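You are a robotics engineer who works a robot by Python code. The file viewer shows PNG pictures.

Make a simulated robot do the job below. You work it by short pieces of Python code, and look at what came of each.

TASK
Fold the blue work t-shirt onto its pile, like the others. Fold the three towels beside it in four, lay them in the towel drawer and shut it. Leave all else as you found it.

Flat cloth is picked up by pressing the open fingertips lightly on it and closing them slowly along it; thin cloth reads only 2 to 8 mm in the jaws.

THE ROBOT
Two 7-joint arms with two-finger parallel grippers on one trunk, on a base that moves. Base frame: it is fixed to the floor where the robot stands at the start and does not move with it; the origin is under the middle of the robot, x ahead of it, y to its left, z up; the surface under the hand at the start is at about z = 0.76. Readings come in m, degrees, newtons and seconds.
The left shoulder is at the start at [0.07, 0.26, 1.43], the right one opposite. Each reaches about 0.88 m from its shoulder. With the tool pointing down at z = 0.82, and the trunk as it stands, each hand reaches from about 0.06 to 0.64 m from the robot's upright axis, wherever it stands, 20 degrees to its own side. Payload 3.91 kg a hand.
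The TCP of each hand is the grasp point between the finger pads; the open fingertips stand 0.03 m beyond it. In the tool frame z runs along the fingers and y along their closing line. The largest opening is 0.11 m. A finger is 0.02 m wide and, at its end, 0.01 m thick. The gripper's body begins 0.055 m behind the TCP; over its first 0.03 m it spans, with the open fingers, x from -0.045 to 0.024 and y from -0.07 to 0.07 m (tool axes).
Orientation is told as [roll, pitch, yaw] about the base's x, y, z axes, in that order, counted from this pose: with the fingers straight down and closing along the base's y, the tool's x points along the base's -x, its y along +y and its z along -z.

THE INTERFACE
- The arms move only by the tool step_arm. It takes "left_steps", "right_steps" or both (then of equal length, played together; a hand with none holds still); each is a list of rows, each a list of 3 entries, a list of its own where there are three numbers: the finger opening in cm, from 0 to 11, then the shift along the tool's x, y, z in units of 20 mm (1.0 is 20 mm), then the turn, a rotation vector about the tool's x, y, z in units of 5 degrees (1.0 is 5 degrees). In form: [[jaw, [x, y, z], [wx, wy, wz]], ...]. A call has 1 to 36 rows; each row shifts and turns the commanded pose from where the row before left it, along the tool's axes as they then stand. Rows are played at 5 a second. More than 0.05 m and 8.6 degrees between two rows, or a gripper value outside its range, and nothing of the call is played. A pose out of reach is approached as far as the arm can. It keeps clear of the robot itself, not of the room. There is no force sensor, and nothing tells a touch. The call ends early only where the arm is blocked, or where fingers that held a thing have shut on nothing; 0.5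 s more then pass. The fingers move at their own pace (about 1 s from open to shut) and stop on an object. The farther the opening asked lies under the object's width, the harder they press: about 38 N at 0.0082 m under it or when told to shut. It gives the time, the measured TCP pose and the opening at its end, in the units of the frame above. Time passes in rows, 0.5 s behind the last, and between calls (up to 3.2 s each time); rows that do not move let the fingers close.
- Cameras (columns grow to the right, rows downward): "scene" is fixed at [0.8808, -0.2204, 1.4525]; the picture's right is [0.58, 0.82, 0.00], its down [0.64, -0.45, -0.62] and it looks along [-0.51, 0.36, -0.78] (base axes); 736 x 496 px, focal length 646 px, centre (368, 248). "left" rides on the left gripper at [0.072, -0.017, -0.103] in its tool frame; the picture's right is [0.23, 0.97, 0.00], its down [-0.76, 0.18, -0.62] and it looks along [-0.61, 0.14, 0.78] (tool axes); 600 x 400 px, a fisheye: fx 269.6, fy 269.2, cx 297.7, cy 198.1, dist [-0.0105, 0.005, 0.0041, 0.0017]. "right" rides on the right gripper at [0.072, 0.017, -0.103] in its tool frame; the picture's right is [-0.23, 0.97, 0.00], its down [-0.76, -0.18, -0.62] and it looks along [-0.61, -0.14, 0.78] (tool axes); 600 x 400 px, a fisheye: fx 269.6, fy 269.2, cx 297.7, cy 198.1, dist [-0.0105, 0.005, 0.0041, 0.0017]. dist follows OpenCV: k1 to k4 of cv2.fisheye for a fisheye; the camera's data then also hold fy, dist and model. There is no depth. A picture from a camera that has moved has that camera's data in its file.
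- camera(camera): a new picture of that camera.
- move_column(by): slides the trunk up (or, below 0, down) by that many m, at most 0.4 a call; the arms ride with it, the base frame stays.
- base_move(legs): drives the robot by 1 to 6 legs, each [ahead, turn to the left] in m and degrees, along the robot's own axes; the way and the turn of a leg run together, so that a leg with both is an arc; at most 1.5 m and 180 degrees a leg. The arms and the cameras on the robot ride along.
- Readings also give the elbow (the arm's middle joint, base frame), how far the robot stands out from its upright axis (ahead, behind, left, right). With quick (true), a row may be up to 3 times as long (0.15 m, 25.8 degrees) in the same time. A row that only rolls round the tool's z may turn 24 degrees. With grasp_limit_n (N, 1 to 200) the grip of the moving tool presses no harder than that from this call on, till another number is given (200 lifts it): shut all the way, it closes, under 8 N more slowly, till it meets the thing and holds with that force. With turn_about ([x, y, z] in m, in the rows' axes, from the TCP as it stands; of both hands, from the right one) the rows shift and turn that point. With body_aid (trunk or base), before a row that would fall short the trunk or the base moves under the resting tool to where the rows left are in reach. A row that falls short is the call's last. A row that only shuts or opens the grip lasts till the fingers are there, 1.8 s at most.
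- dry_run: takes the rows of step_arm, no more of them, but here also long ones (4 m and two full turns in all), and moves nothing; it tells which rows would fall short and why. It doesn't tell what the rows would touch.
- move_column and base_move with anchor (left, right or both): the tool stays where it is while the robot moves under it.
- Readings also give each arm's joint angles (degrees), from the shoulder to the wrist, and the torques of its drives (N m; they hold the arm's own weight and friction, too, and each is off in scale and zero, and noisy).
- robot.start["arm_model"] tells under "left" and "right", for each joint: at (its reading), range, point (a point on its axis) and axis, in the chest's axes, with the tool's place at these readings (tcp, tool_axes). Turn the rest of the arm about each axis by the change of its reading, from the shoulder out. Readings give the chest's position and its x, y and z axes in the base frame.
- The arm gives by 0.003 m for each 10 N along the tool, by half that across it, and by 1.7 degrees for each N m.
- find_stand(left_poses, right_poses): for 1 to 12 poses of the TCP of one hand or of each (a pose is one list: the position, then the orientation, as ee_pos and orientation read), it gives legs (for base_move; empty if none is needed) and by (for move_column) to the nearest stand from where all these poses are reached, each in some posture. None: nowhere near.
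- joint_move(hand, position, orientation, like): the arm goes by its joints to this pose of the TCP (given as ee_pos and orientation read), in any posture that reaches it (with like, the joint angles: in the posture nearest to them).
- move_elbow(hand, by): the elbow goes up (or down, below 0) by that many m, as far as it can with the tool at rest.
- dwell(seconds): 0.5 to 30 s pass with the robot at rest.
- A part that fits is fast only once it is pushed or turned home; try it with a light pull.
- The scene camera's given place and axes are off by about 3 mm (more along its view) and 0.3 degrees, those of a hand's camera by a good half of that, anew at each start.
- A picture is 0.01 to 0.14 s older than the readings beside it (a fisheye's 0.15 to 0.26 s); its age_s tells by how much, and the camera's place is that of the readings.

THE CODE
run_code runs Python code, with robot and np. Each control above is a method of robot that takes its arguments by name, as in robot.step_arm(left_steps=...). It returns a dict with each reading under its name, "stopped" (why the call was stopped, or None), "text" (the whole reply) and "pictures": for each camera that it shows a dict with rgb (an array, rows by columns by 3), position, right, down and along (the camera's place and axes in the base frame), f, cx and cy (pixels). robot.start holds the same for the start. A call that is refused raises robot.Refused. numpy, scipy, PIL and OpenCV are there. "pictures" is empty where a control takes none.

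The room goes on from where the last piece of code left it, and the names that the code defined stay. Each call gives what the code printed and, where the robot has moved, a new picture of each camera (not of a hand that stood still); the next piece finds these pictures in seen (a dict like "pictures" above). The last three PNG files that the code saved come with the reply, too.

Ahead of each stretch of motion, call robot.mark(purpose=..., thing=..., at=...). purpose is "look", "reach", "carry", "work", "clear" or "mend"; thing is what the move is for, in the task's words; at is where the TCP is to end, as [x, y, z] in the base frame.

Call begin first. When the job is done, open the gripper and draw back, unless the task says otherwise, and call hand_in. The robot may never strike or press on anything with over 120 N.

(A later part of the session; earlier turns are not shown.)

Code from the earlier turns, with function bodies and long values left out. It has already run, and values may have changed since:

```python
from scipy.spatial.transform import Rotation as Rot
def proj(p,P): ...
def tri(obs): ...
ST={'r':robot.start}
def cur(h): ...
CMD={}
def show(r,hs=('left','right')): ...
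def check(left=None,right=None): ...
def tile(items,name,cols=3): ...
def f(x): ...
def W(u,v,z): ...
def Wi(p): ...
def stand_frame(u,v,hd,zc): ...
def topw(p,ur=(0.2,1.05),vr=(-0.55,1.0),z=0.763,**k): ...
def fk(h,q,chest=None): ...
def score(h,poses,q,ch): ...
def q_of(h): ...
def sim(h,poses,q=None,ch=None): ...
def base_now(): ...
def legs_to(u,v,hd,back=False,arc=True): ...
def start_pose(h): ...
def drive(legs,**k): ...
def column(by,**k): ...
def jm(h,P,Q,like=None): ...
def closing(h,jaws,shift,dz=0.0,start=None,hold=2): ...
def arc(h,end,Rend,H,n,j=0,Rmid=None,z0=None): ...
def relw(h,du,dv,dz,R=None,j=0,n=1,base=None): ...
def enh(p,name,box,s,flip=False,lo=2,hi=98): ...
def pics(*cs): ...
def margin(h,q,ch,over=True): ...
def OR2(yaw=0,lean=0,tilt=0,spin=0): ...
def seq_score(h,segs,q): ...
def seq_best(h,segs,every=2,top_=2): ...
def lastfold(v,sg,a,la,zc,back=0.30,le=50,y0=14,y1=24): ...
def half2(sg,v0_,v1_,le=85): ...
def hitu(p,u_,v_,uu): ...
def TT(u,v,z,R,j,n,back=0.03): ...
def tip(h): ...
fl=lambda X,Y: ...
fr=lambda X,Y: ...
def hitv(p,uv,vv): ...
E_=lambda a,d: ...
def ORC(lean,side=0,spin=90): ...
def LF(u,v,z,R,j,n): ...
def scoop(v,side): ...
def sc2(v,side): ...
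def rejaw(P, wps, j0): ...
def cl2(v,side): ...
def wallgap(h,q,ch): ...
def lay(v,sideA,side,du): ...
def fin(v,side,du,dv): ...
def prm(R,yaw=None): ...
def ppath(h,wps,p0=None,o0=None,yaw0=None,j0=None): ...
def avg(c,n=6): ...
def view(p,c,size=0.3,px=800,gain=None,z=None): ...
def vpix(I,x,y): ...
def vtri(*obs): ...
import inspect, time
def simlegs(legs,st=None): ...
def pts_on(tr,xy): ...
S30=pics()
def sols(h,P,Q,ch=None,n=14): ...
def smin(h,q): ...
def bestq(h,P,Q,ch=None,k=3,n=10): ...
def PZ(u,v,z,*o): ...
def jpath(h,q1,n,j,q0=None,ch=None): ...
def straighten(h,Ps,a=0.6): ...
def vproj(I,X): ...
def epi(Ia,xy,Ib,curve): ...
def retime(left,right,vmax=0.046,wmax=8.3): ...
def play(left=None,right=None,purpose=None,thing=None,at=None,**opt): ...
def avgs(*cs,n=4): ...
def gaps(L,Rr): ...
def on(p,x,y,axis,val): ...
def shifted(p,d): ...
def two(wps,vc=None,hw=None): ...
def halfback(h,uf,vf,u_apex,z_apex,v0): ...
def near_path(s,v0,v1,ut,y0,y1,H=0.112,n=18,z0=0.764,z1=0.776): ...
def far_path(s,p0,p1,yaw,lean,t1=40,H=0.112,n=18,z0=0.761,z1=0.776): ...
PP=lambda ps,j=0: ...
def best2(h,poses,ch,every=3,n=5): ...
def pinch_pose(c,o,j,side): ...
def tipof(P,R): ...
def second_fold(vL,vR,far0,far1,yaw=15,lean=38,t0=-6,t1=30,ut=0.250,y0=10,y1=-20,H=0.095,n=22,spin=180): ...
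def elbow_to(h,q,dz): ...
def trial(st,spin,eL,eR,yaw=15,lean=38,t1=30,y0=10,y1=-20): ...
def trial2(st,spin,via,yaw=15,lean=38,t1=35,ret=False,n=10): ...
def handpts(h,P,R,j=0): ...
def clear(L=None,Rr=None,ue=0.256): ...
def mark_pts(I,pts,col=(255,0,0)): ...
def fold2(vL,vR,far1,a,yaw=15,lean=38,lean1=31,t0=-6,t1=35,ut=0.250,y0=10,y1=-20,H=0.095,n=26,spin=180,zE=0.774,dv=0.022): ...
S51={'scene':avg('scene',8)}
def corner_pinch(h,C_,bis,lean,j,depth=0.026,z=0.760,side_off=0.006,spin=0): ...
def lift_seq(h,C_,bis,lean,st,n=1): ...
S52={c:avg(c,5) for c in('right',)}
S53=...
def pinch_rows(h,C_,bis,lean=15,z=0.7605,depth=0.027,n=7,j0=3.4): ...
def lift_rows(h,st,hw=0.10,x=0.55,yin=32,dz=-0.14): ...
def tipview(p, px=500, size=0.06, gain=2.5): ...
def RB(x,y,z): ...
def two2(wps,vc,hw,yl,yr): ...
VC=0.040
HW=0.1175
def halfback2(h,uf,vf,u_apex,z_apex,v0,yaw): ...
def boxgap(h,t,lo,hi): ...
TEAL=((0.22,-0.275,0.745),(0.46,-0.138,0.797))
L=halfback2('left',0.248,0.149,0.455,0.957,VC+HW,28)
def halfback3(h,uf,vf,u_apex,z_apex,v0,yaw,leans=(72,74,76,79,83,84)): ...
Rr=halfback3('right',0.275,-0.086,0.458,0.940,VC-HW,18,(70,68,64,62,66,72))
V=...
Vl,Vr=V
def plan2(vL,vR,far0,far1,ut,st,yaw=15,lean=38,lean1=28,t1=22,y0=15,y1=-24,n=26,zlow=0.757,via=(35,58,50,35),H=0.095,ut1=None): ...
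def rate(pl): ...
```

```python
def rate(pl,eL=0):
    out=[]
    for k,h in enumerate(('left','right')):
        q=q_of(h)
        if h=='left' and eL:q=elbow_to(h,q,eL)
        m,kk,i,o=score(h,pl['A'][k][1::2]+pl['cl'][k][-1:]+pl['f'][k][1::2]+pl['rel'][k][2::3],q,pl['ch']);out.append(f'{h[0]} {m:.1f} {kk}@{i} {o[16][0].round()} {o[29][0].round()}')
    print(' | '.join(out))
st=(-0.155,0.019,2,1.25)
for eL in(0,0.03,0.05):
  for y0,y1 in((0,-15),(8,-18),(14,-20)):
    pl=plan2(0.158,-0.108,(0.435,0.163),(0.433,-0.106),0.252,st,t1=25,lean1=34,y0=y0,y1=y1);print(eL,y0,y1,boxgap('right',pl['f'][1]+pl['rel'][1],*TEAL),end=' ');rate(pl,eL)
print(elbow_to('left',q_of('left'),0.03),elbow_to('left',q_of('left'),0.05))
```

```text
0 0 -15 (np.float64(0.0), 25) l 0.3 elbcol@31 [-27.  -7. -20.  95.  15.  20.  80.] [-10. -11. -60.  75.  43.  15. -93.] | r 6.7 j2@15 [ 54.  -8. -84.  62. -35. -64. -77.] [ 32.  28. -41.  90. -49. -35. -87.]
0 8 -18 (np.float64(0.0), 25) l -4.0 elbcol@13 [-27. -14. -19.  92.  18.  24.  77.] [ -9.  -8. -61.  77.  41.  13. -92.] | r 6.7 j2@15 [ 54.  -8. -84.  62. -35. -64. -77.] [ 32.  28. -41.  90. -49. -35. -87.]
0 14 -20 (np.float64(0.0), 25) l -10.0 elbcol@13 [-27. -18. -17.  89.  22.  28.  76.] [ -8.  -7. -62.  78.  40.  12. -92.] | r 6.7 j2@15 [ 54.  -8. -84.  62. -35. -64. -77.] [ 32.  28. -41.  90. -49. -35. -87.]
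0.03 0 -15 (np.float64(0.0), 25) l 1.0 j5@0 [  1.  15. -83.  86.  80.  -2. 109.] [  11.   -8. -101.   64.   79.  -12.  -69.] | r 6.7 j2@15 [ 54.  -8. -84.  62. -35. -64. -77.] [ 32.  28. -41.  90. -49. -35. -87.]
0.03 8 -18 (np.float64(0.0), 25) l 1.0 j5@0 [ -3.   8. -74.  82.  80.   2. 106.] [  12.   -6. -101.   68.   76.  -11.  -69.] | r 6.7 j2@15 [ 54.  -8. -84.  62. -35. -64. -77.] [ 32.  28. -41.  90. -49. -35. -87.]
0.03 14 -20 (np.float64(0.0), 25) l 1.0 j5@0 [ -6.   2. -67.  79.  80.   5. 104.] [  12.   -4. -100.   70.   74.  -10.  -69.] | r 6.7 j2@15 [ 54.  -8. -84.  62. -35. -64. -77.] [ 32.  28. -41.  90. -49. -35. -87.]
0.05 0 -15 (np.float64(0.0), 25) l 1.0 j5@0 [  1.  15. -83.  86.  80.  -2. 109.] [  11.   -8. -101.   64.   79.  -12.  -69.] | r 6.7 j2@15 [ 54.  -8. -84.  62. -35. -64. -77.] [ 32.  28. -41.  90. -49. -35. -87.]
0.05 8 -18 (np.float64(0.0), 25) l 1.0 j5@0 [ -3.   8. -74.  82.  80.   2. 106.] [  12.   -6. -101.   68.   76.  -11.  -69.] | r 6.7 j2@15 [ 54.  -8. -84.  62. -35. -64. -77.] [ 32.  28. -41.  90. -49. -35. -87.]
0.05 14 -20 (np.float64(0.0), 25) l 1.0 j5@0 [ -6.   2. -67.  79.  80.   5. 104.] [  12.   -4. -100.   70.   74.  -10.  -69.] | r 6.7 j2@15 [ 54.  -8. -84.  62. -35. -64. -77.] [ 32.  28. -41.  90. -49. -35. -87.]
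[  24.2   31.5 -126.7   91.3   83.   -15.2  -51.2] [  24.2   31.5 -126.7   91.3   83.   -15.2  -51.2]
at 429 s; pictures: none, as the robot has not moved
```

```python
def minz_over(h,t,lo,hi):
    b=[]
    for P,R,j in t:
        X,_=handpts(h,P,R,j);m=(X[:,0]>lo[0]-.01)&(X[:,0]<hi[0]+.01)&(X[:,1]>lo[1]-.01)&(X[:,1]<hi[1]+.01)
        b.append(X[m][np.argmin(X[m][:,2])] if m.any() else np.array([0,0,9.]))
    i=int(np.argmin([x[2] for x in b]));return b[i].round(3),i
for eL in(0.008,0.014,0.02):
    print(elbow_to('left',q_of('left'),eL))
    pl=plan2(0.158,-0.108,(0.435,0.163),(0.433,-0.106),0.252,st,t1=24,lean1=30,y0=10,y1=-18);print(eL,minz_over('right',pl['f'][1]+pl['rel'][1],*TEAL),end=' ');rate(pl,eL)
```

```text
[  1.6  36.9 -84.5  96.4  53.9  -0.6 -62.1]
0.008 (array([ 0.428, -0.131,  0.799]), 31) l 10.6 elbcol@13 [-16.   0. -49.  86.  58.  15.  96.] [  5.  -5. -86.  71.  65.  -1. -76.] | r 6.6 j5@23 [ 54.  -8. -84.  62. -35. -64. -77.] [ 33.  24. -37.  87. -58. -37. -86.]
[  20.2   33.6 -118.5   92.5   77.2  -11.7  -53.1]
0.014 (array([ 0.428, -0.131,  0.799]), 31) l 1.0 j5@3 [ -4.   6. -71.  82.  80.   3. 105.] [  12.   -6. -100.   68.   76.  -10.  -69.] | r 6.6 j5@23 [ 54.  -8. -84.  62. -35. -64. -77.] [ 33.  24. -37.  87. -58. -37. -86.]
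[  24.2   31.5 -126.7   91.3   83.   -15.2  -51.2]
0.02 (array([ 0.428, -0.131,  0.799]), 31) l 1.0 j5@0 [ -4.   6. -71.  82.  80.   3. 105.] [  12.   -6. -100.   68.   76.  -10.  -69.] | r 6.6 j5@23 [ 54.  -8. -84.  62. -35. -64. -77.] [ 33.  24. -37.  87. -58. -37. -86.]
at 429 s; pictures: none, as the robot has not moved
```

```python
robot.mark(purpose='reach',thing='pink towel',at=[float(a) for a in W(0.22,0.14,0.76)])
r=drive([[0.012,3.5]])
r=column(-0.085,anchor='both');show(r);print(tip('left'),tip('right'))
st=base_now()
for eL in(0,0.004,0.008,0.014):
    print(eL,elbow_to('left',q_of('left'),eL) if eL else q_of('left'))
    pl=plan2(0.158,-0.108,(0.435,0.163),(0.433,-0.106),0.252,st,t1=24,lean1=30,y0=10,y1=-18);rate(pl,eL)
```

```text
legs [[0.012, 3.5]] -> base(table frame) [-0.161  0.02   2.441  1.335] stopped None
chest z 1.2511 stopped None
left [0.1837, 0.1828, 0.808] [76.2, 0.0, -118.6] w 0.0144 q [-20.2, 35.4, -47.8, 117.6, 27.1, -6.1, -78.6] elb [-0.168, 0.492, 0.942]
right [0.2026, -0.1001, 0.8154] [-70.1, 0.1, 107.3] w 0.0141 q [-29.2, 6.9, -22.5, 120.3, 5.9, -20.2, -95.6] elb [-0.258, -0.26, 0.908]
t 432.2 stopped None base [-0.1613, 0.0277, -1.9] chest [-0.1606, 0.0312, 1.2511]
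[0.1964 0.1837 0.8008] [ 0.2356 -0.0747  0.8052]
0 [-20.2  35.4 -47.8 117.6  27.1  -6.1 -78.6]
l -3.4 elbcol@13 [-25. -13. -22.  90.  25.  24.  80.] [ -5.  -8. -65.  75.  46.  11. -89.] | r 7.1 j2@15 [ 53.  -7. -83.  61. -33. -63. -80.] [ 33.  24. -35.  86. -58. -37. -88.]
0.004 [-14.   39.1 -58.8 117.3  36.1  -7.  -76.7]
l 1.8 elbcol@13 [-22.  -8. -31.  89.  37.  22.  86.] [ -1.  -7. -73.  73.  53.   7. -83.] | r 7.1 j2@15 [ 53.  -7. -83.  61. -33. -63. -80.] [ 33.  24. -35.  86. -58. -37. -88.]
0.008 [ -6.3  41.8 -71.5 116.9  45.7  -8.1 -74.7]
l 7.0 elbcol@13 [-18.  -3. -42.  87.  50.  18.  92.] [  3.  -6. -81.  71.  60.   2. -78.] | r 7.1 j2@15 [ 53.  -7. -83.  61. -33. -63. -80.] [ 33.  24. -35.  86. -58. -37. -88.]
0.014 [  7.5  43.2 -93.  116.1  60.7 -10.6 -71.7]
l 8.9 j5@22 [ -9.   4. -61.  83.  70.   8. 101.] [ 10.  -6. -95.  68.  71.  -7. -71.] | r 7.1 j2@15 [ 53.  -7. -83.  61. -33. -63. -80.] [ 33.  24. -35.  86. -58. -37. -88.]
at 432 s; pictures: scene, right, left
```

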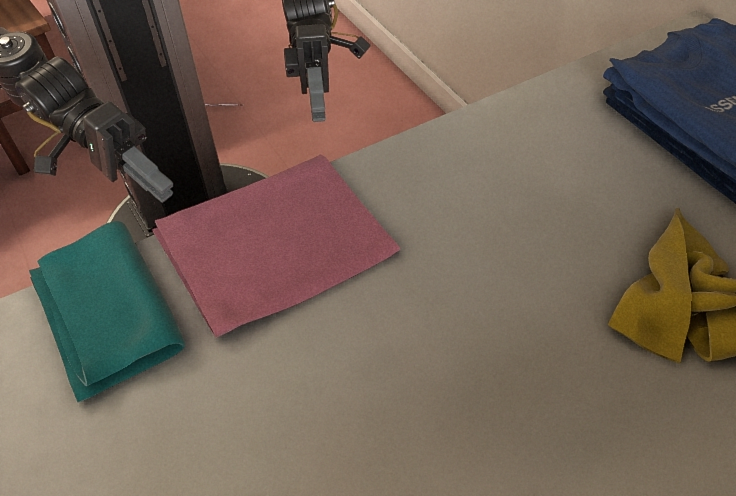

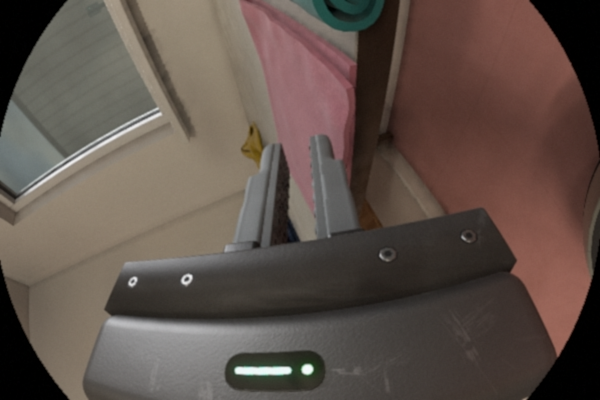

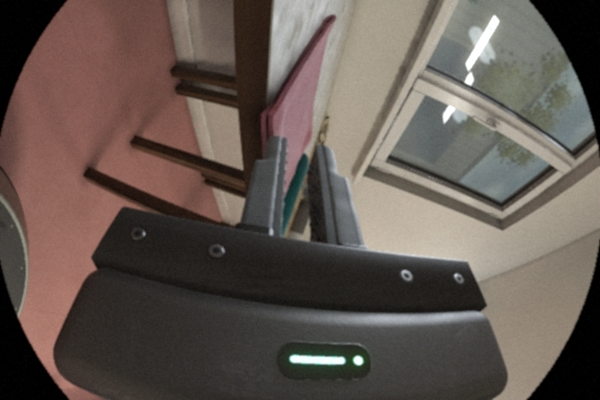

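```python
src=inspect.getsource(plan2).replace("(t[0]-0.004,t[1]+0.01,0.80,","(t[0]+0.002,t[1]+0.008,max(0.80,t[2]+0.025),");exec(src)
try:
    r=robot.move_elbow(hand='left',by=0.011);ST['r']=r;CMD.clear();show(r,['left'])
except robot.Refused as e: print(e)
pl=plan2(0.158,-0.108,(0.435,0.163),(0.433,-0.106),0.252,base_now(),t1=24,lean1=30,y0=10,y1=-18);rate(pl)
clear(*pl['A']);print(boxgap('right',pl['A'][1],*TEAL))
a,b=retime(*pl['A']);print(len(a))
ok=check(pl['A'][0][1::3]+pl['cl'][0][-1:]+pl['f'][0][1::2]+pl['rel'][0][2::3],pl['A'][1][1::3]+pl['cl'][1][-1:]+pl['f'][1][1::2]+pl['rel'][1][2::3])
```

```text
left [0.1832, 0.1819, 0.8079] [76.2, 0.0, -118.6] w 0.0144 q [-9.9, 40.7, -65.7, 117.3, 41.5, -7.6, -75.7] elb [-0.116, 0.515, 0.948]
t 433.2 stopped None base [-0.1613, 0.0277, -1.9] chest [-0.1604, 0.0311, 1.2506]
l 5.0 elbcol@13 [-20.  -5. -38.  88.  44.  20.  89.] [  1.  -6. -78.  72.  58.   4. -81.] | r 7.1 j2@15 [ 54.  -7. -83.  61. -34. -63. -79.] [ 33.  24. -36.  86. -58. -36. -87.]
left body-table 0.083 @ 32 finger-table 0.0029 @ 32
right body-table 0.039 @ 32 finger-table -0.0014 @ 32
hand-hand 0.086 @ 32
(np.float64(0.044), 0)
41
{'left_steps': (29, np.float64(0.0365), np.float64(28.2)), 'right_steps': (29, np.float64(0.0914), np.float64(20.5))}
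every row is in reach
at 433 s; pictures: scene
```

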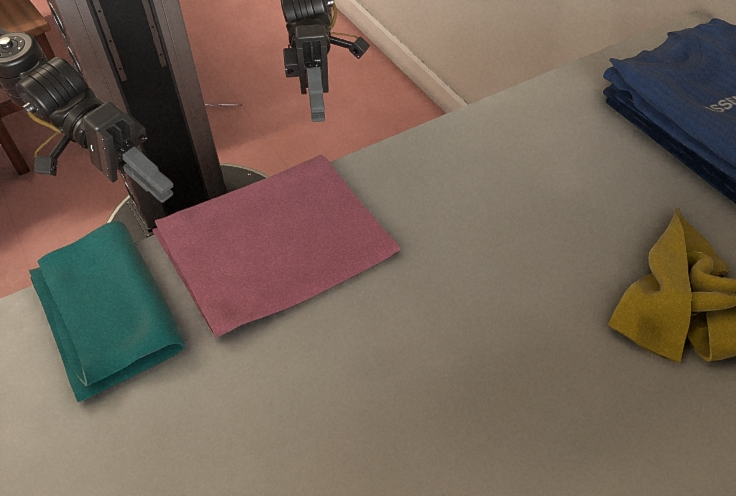

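```python
r=play(*pl['A'],'reach','pink towel')
S64={c:avg(c,2) for c in('scene','left','right')}
V=[view(S64[c],X,s_,600,gain=g) for c,X,s_,g in(('right',(0.435,0.15,0.77),0.1,2.0),('left',(0.25,0.142,0.76),0.07,2.4))]
mark_pts(V[1],[(0.258,v,0.759) for v in np.arange(0.10,0.2,0.005)],(0,255,0))
tile(V,'/tmp/a.png',2)
```

```text
left err mm [-0.   0.2 -0.5]
right err mm [ 0.2 -0.1 -0.2]
left [0.1707, 0.127, 0.7834] [-66.8, -70.3, 56.8] w 0.0384 q [-21.5, 15.7, -54.3, 104.5, 46.7, 5.9, 19.8] elb [-0.2, 0.371, 0.899]
right [0.283, -0.0629, 0.8956] [-50.6, 18.9, 139.0] w 0.0319 q [12.3, 26.1, -38.0, 128.2, -34.4, -61.3, -59.5] elb [-0.005, -0.383, 0.916]
t 437.8 stopped None base [-0.1613, 0.0277, -1.9] chest [-0.1605, 0.0312, 1.2506]
left err mm [-0.2  0.4  0.2]
right err mm [ 0.7 -0.1  2.3]
left [0.2316, 0.1195, 0.7582] [-88.1, -0.2, 95.9] w 0.0384 q [-19.4, -5.4, -36.7, 85.8, 44.0, 21.0, 90.0] elb [-0.185, 0.238, 0.889]
right [0.4306, 0.1214, 0.7933] [7.8, 37.9, -164.3] w 0.0319 q [54.1, -9.2, -84.1, 59.2, -34.1, -62.8, -77.8] elb [0.205, -0.149, 1.037]
t 442.2 stopped None base [-0.1613, 0.0277, -1.9] chest [-0.1612, 0.0309, 1.2506]
at 442 s; pictures: scene, right, left, a.png
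```

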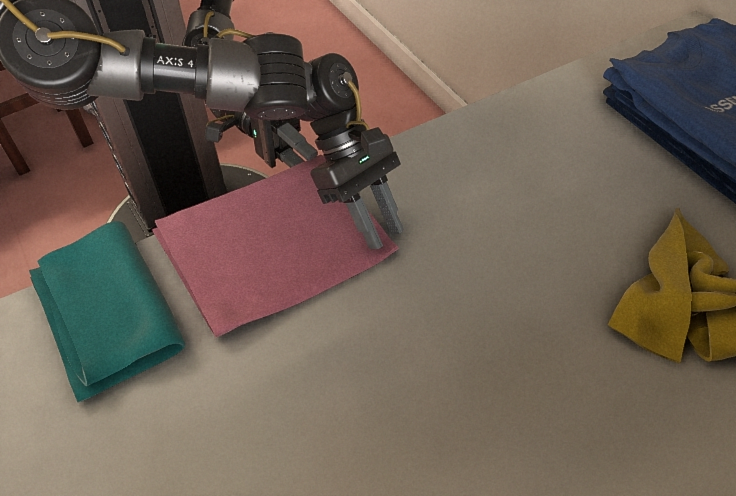

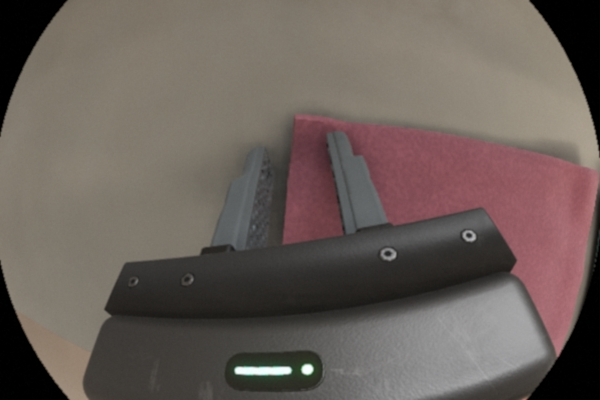

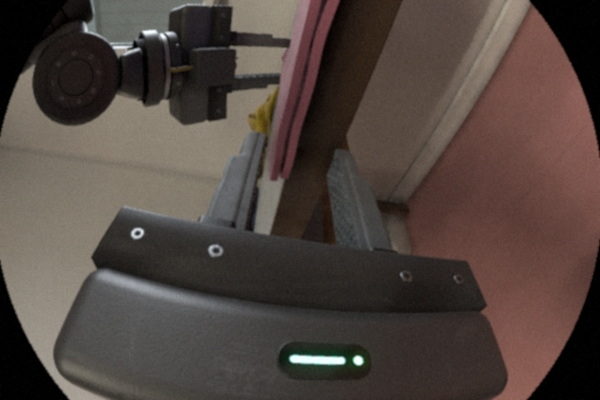

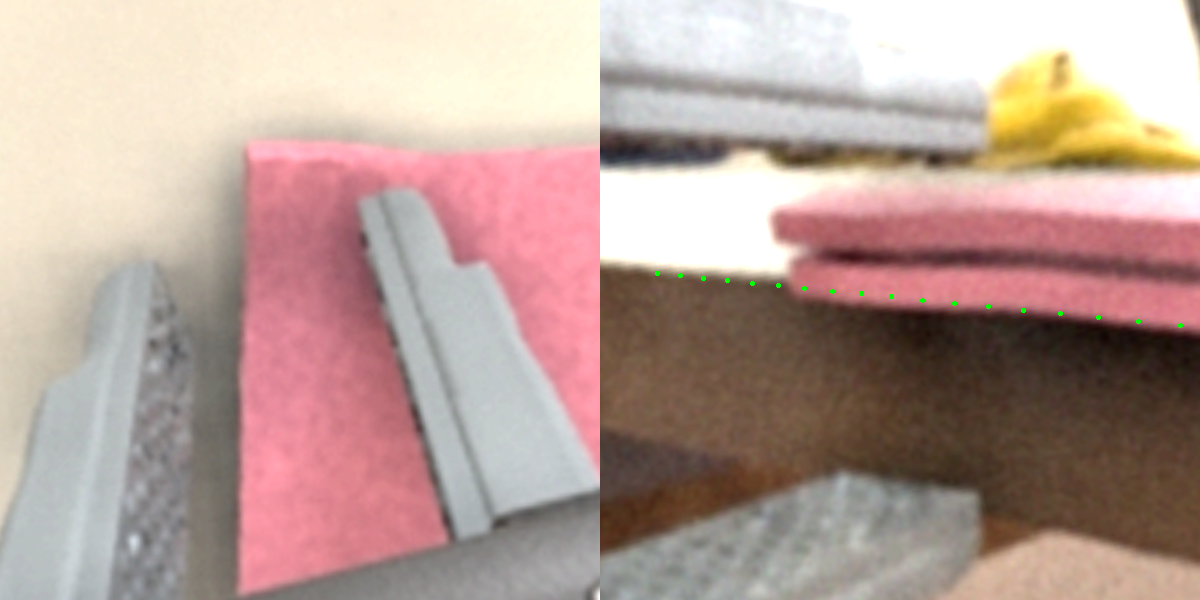

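```python
print('low',vtri((Vl,295,357),(V[1],192,297)),'top',vtri((Vl,293,316),(V[1],176,212)))
p,R,w=cur('left')
for sx in(-1,1):
    X=Wi(p+0.03*R[:,2]+0.01*sx*R[:,0]-w/2*R[:,1]*np.sign(R[2,1]));print(X.round(4),vproj(V[1],X))
# table edge from two left pictures
for xy in((5,262),(150,278)): print(epi(V[1],xy,Vl,[(-300,490),(5,414),(250,352)]))
```

```text
low (array([0.2463, 0.1561, 0.7591]), array([0.0004, 0.0004])) top (array([0.2451, 0.1576, 0.769 ]), array([0.0009, 0.0009]))
[0.2494 0.1512 0.7381] [238. 471.]
[0.2529 0.1315 0.738 ] [385. 493.]
(array([0.2535, 0.2013, 0.7606]), array([0., 0.]))
(array([0.2519, 0.169 , 0.7605]), array([0.0001, 0.0001]))
at 442 s; pictures: none, as the robot has not moved
```

```python
pl=plan2(0.157,-0.108,(0.435,0.163),(0.433,-0.106),0.2545,base_now(),t1=24,lean1=30,y0=4,y1=-17,ut1=0.256)
r=play(*pl['cl'],'reach','pink towel')
S65={c:avg(c,2) for c in('left','right')}
V=[view(S65[c],X,s_,600,gain=g) for c,X,s_,g in(('right',(0.435,0.15,0.77),0.1,2.0),('left',(0.25,0.142,0.76),0.07,2.4))]
tile(V,'/tmp/a.png',2)
```

```text
left err mm [0.1 0.6 0.2]
right err mm [-0.2  1.8  2.9]
left [0.2342, 0.1217, 0.7662] [-88.0, -0.1, 89.8] w 0.0042 q [-19.5, -0.2, -38.2, 90.5, 39.7, 17.0, 89.8] elb [-0.187, 0.271, 0.886]
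right [0.4318, 0.112, 0.7951] [7.3, 37.8, -164.5] w 0.0046 q [54.1, -7.5, -83.3, 61.4, -35.2, -62.8, -77.4] elb [0.207, -0.161, 1.036]
t 443.7 stopped None base [-0.1613, 0.0277, -1.9] chest [-0.1612, 0.0313, 1.2505]
at 444 s; pictures: scene, right, left, a.png
```

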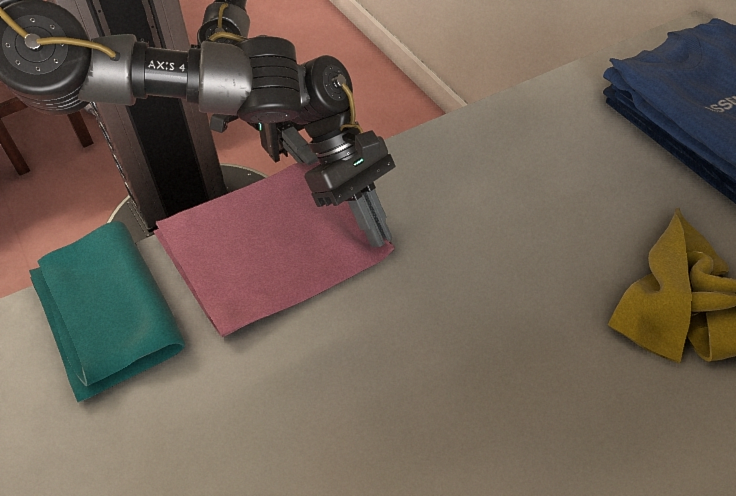

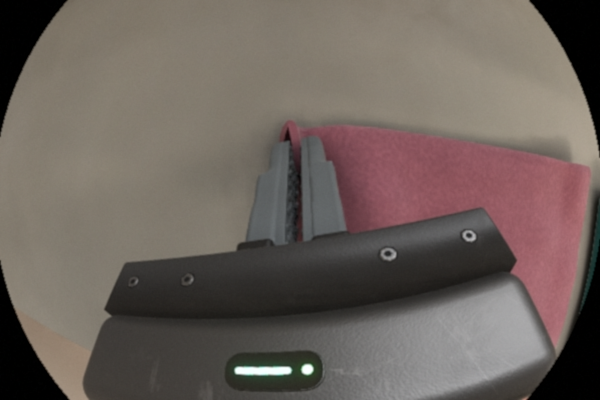

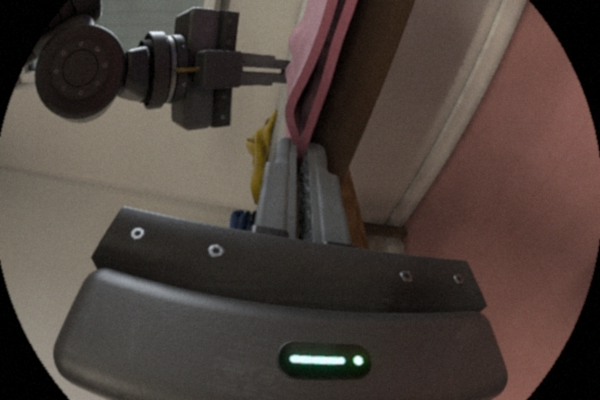

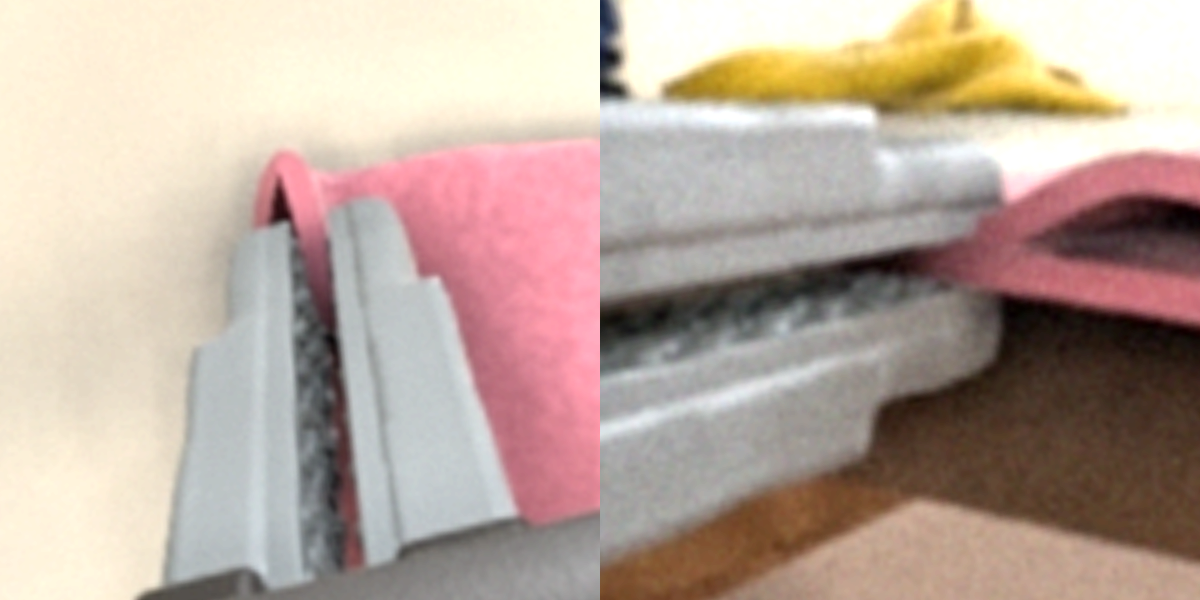

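```python
clear(*pl['f'])
if check(pl['f'][0]+pl['rel'][0][::2],pl['f'][1]+pl['rel'][1][::2]):
    r=play(*pl['f'],'work','pink towel')
    S66={c:avg(c,2) for c in('scene','left','right')}
    A_=topw(S66['scene'],(0.18,0.5),(-0.2,0.12),z=0.772,res=0.0005,grid=0.05,gain=1.5)
    tile([A_,view(S66['left'],(0.25,-0.04,0.785),0.14,640,gain=2.3),view(S66['right'],(0.43,-0.07,0.775),0.14,640,gain=1.8)],'/tmp/a.png',3)
```

```text
left body-table 0.075 @ 25 finger-table 0.0048 @ 0
right body-table 0.04 @ 25 finger-table 0.0119 @ 0
hand-hand 0.091 @ 0
{'left_steps': (33, np.float64(0.0268), np.float64(8.2)), 'right_steps': (33, np.float64(0.0373), np.float64(1.4))}
every row is in reach
left err mm [1.8 0.8 0.6]
right err mm [ 0.3 -0.9  0.4]
left [0.2223, -0.0999, 0.7876] [88.2, 0.1, -111.0] w 0.0042 q [0.4, -7.2, -75.3, 71.8, 56.6, 5.5, -81.6] elb [-0.075, 0.212, 0.879]
right [0.4215, -0.1293, 0.8059] [-27.4, 27.3, 177.4] w 0.0034 q [33.7, 25.1, -37.5, 86.0, -56.8, -35.4, -86.5] elb [0.112, -0.381, 0.973]
t 449.3 stopped None base [-0.1613, 0.0277, -1.9] chest [-0.1605, 0.0307, 1.2504]
at 449 s; pictures: scene, right, left, a.png
```

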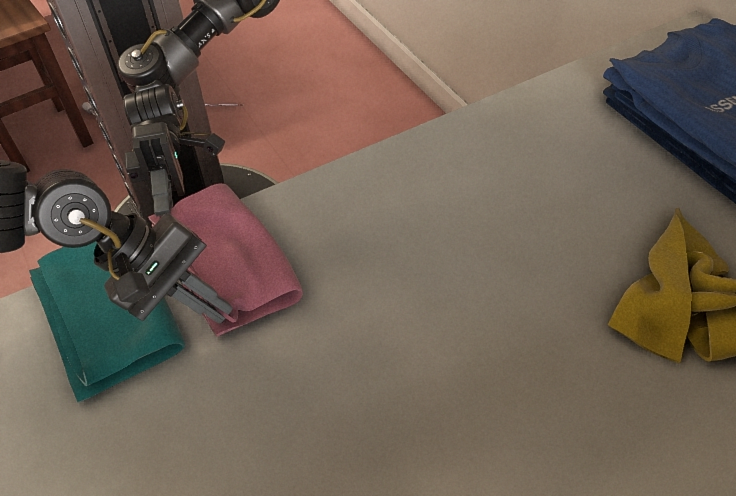

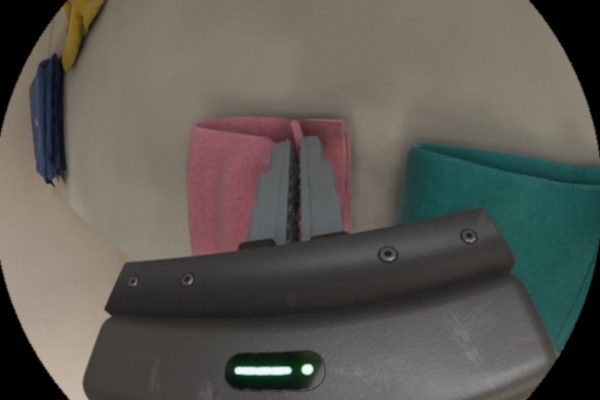

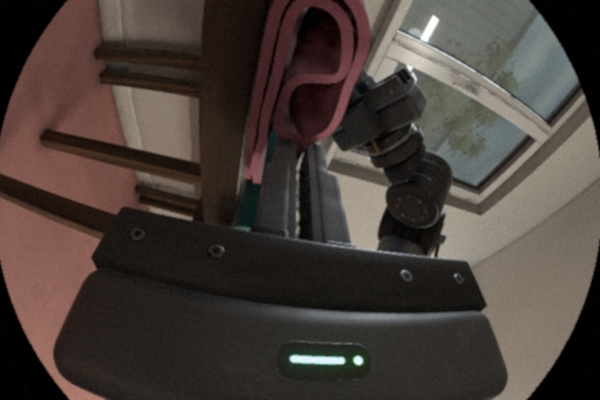

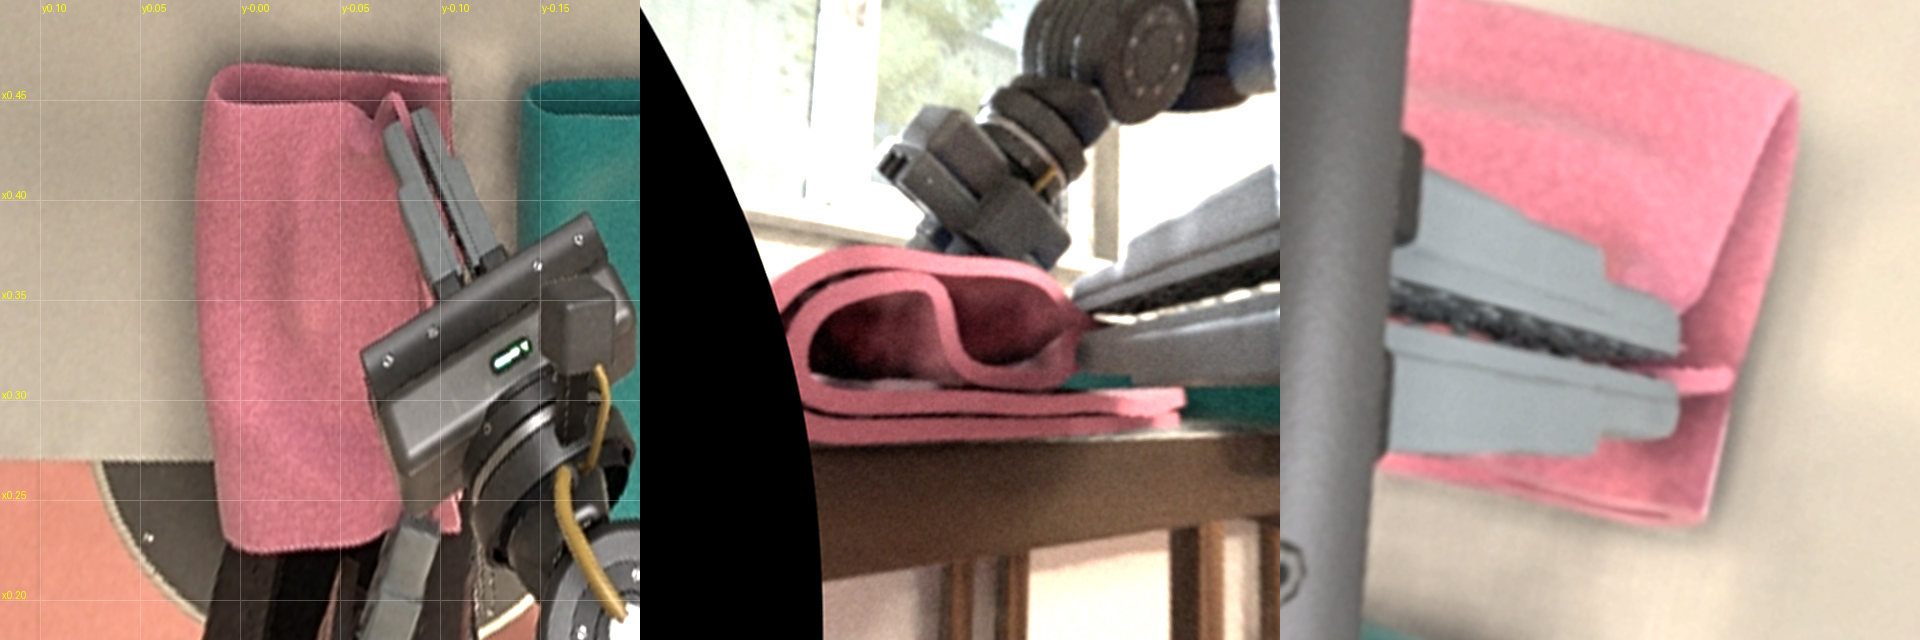

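```python
r=play(*pl['rel'],'clear','pink towel')
S67={c:avg(c,3) for c in('scene','left','right')}
A_=topw(S67['scene'],(0.18,0.5),(-0.2,0.12),z=0.772,res=0.0005,grid=0.05,gain=1.5)
tile([A_,view(S67['left'],(0.25,-0.04,0.775),0.18,640,gain=2.3),view(S67['right'],(0.38,-0.05,0.775),0.25,640,gain=1.8)],'/tmp/a.png',3)
```

```text
left err mm [-0.2  0.4  0.2]
right err mm [-0.3 -0.7 -0.6]
left [0.151, -0.0417, 0.8124] [82.0, -0.2, -118.2] w 0.0201 q [-3.8, 8.5, -82.9, 99.0, 56.7, -5.8, -91.3] elb [-0.103, 0.315, 0.873]
right [0.4133, -0.1636, 0.8949] [-27.4, 27.3, 177.4] w 0.0175 q [41.1, 32.1, -36.3, 98.1, -72.0, -32.4, -67.3] elb [0.132, -0.423, 1.018]
t 452.4 stopped None base [-0.1613, 0.0277, -1.9] chest [-0.1608, 0.0306, 1.2508]
at 452 s; pictures: scene, right, left, a.png
```

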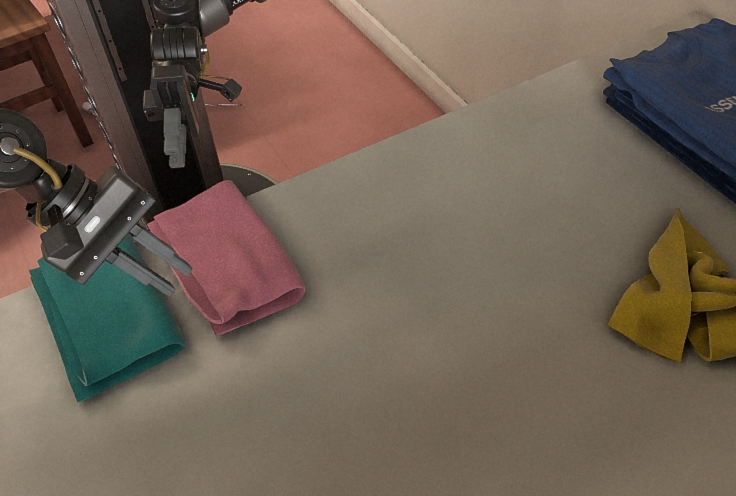

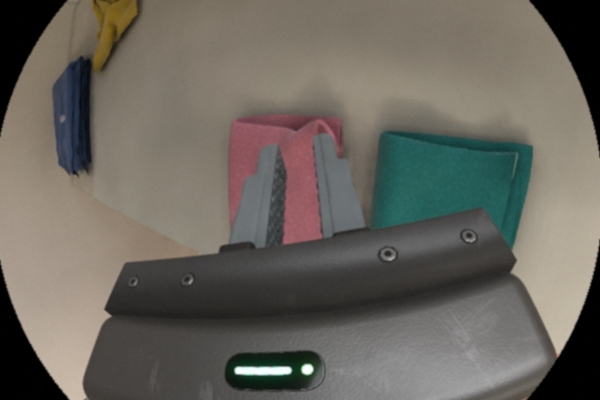

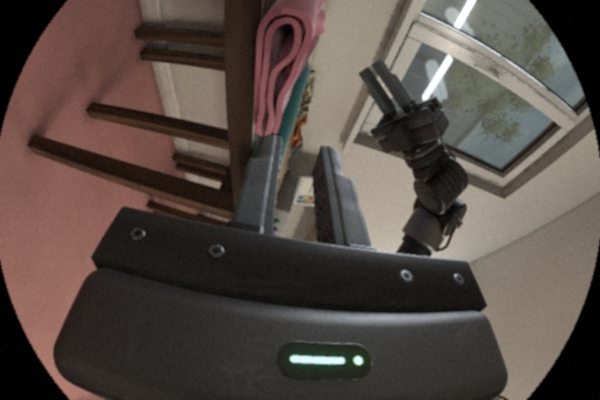

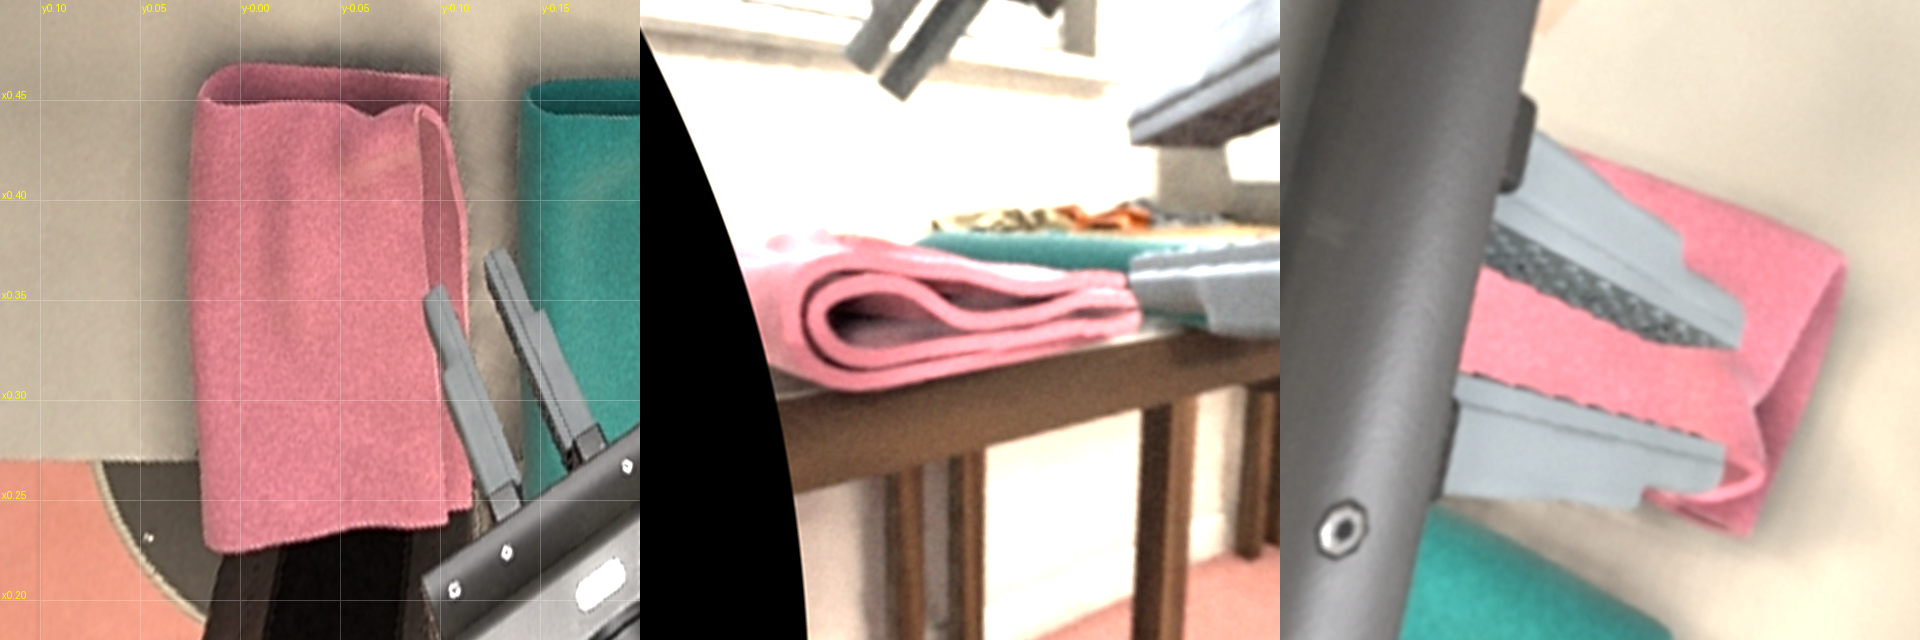

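```python
A_=topw(S52['right'],(0.56,0.92),(0.26,0.62),z=0.768,res=0.00045,grid=0.05,gain=2.2)
B_=topw(S51['scene'],(0.56,0.92),(0.26,0.62),z=0.768,res=0.00045,grid=0.05,gain=2.0)
tile([A_,B_],'/tmp/a.png',2)
tile([view(S53['right'],(0.72,0.42,0.77),0.32,640,gain=2.4),view(S30['right'],(0.72,0.42,0.77),0.32,640,gain=2.2),view(S67['right'],(0.72,0.42,0.77),0.32,640,gain=2.2)],'/tmp/b.png',3)
print(Wi(S52['right']['position']))
```

```text
[0.7669 0.1758 1.15  ]
at 452 s; pictures: a.png, b.png
```

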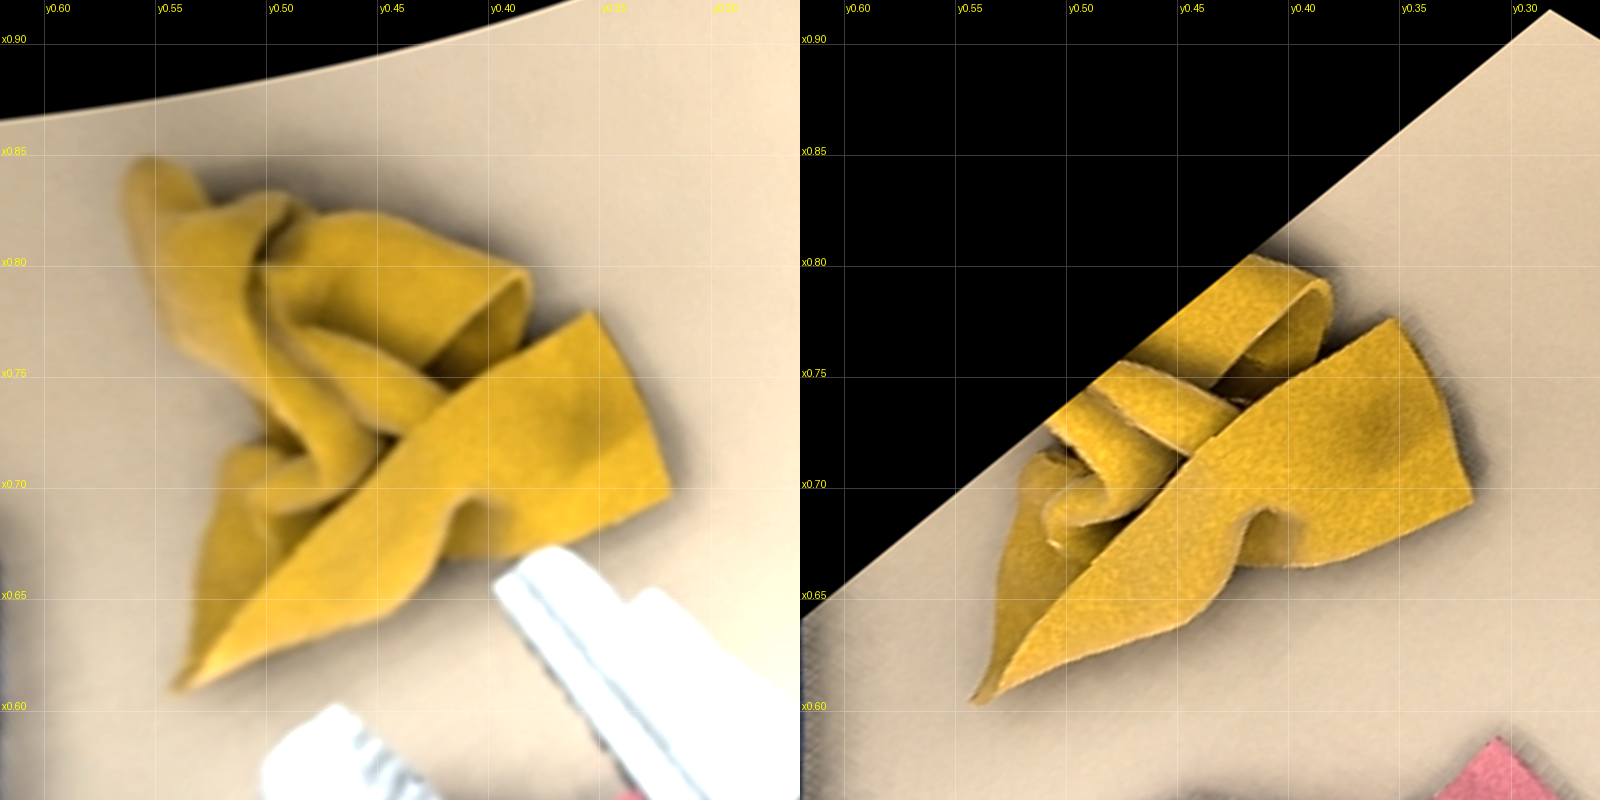

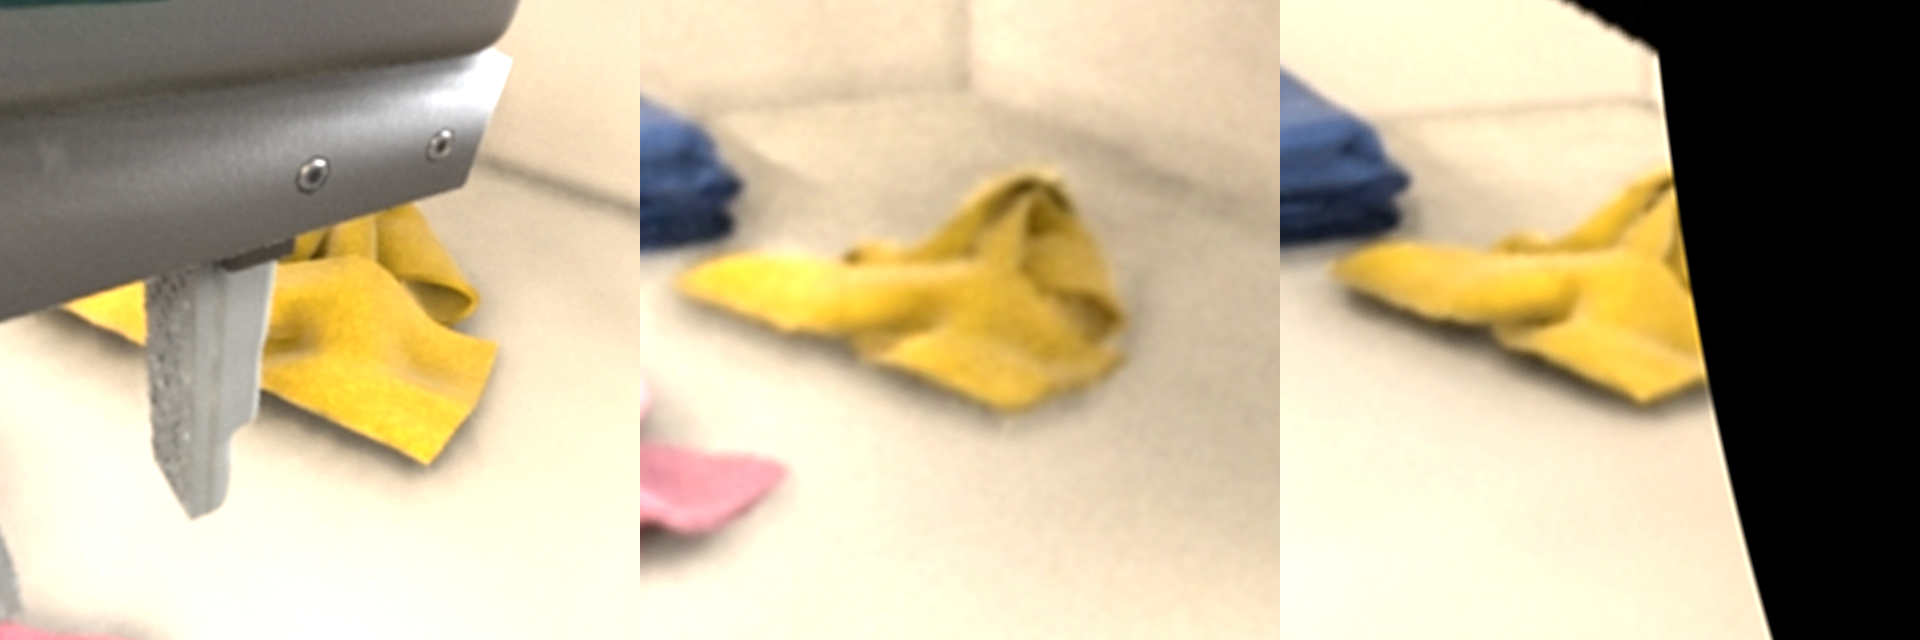

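```python
I1=view(S53['right'],(0.72,0.42,0.77),0.32,640,gain=2.4)
def tv(p,u,v,z=0.768):
    x,y,_=proj(p,W(u,v,z));return (p,float(x),float(y))
for nm,a,b,c in(('Y1',(0.780,0.353),(0.777,0.352),(497,344)),('Y2',(0.697,0.318),(0.693,0.317),(430,464))):
    X,res=tri([tv(S52['right'],*a),tv(S51['scene'],*b),vpix(I1,*c)]);print(nm,Wi(X).round(4),np.round(res,4))
def lift1(st,lean,bis=165,C_=(0.779,0.352)):
    (P,R),o=corner_pinch('right',C_,bis,lean,1.0);t=tipof(P,R);u,v,hd,zc=st
    E=np.array([u,v,0])+Rot.from_euler('z',hd,degrees=True).apply([0.53,-0.04,1.29]);m=(t+E)/2
    return [(P,R,0)]+ppath('right',[(t[0]-0.005,t[1],t[2]+0.08,(o[0],lean+8,0,5),0,2),(m[0],m[1],m[2]+0.02,((o[0]+hd+75)/2,68,0,45),0,4),(*E,(hd+75,95,0,90),0,5)],p0=t,o0=o)
for st in((0.15,0.22,15,1.42),(0.15,0.22,15,1.34),(0.13,0.25,15,1.32),(0.12,0.22,22,1.32),(0.15,0.27,10,1.36),(0.15,0.18,25,1.36)):
    for lean in(12,22):
        b=best2('right',lift1(st,lean),stand_frame(*st));print(st,lean,round(b[0],1),b[1:3],b[3][0][0].round() if b[3] else None,b[3][-1][0].round() if b[3] else None)
```

```text
Y1 [0.7782 0.3541 0.7665] [0.0019 0.0016 0.0012]
Y2 [0.6947 0.318  0.7666] [0.0021 0.002  0.0005]
(0.15, 0.22, 15, 1.42) 12 -99 ('nosol', 0) None None
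(0.15, 0.22, 15, 1.42) 22 -99 ('nosol', 0) None None
(0.15, 0.22, 15, 1.34) 12 1.0 ('j5', 4) [ 47. -10. -23.  25. -33. -57.  -6.] [ 39.   7.   7. 115. -82.  -2. -26.]
(0.15, 0.22, 15, 1.34) 22 16.3 ('j2', 0) [ 60.   0. -92.  36. -44.  -4.  59.] [ 70.  49. -76. 118.  -1.   7. -12.]
(0.13, 0.25, 15, 1.32) 12 4.6 ('j4', 0) [ 56.  -6. -43.  17. -51. -40.  17.] [ 42.  24. -14. 118. -57.   2. -19.]
(0.13, 0.25, 15, 1.32) 22 21.7 ('j2', 0) [ 61.   6. -90.  41. -46.  -5.  58.] [ 70.  49. -72. 119.  -5.   7. -10.]
(0.12, 0.22, 22, 1.32) 12 16.6 ('j2', 0) [  70.    1. -120.   35.  -43.   13.   83.] [  90.   49. -103.  119.   16.    6.   -6.]
(0.12, 0.22, 22, 1.32) 22 25.1 ('j4', 11) [ 55.  12. -69.  43. -51. -18.  49.] [ 57.  43. -50. 119. -22.   6. -13.]
(0.15, 0.27, 10, 1.36) 12 -6.9 ('reach', 4) [ 46. -22.  12.  20.  25. -56. -81.] [ 36.   7.   7. 114. -82.  -2. -30.]
(0.15, 0.27, 10, 1.36) 22 11.0 ('j4', 0) [ 56.  -4. -83.  23. -46.  -4.  42.] [ 58.  46. -62. 118. -11.   8. -17.]
(0.15, 0.18, 25, 1.36) 12 13.4 ('j5', 3) [ 47.  -2. -33.  26. -43. -48.  14.] [ 36.  18.  -8. 116. -64.   2. -27.]
(0.15, 0.18, 25, 1.36) 22 25.3 ('j2', 0) [ 54.   9. -79.  41. -44. -14.  56.] [ 61.  47. -66. 118.  -8.   8. -16.]
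at 452 s; pictures: none, as the robot has not moved
```

```python
legs=legs_to(0.13,0.22,24);print(legs,simlegs(legs)[-1])
robot.mark(purpose='reach',thing='yellow towel',at=[float(a) for a in W(0.76,0.35,0.85)])
r=column(0.085)
r=drive(legs);show(r);print(tip('left'),tip('right'))
```

```text
[[0.0, 42.57], [0.3571, -21.04]] [ 0.13    0.22   24.0051]
chest z 1.3355 stopped None
legs [[0.0, 42.57], [0.3571, -21.04]] -> base(table frame) [ 0.123  0.22  24.81   1.336] stopped None
left [0.4551, 0.2623, 0.8971] [82.0, -0.2, -95.8] w 0.0201 q [-3.4, 8.6, -83.5, 98.9, 57.2, -6.0, -91.1] elb [0.086, 0.497, 0.957]
right [0.7445, 0.2495, 0.9793] [-27.4, 27.3, -160.3] w 0.0175 q [41.2, 32.1, -36.3, 97.9, -72.0, -32.3, -67.3] elb [0.582, -0.098, 1.103]
t 458.8 stopped None base [0.1402, 0.2109, 20.7] chest [0.1393, 0.2108, 1.3355]
[0.4644 0.2941 0.8929] [0.7298 0.3209 0.9556]
at 459 s; pictures: scene, right, left
```

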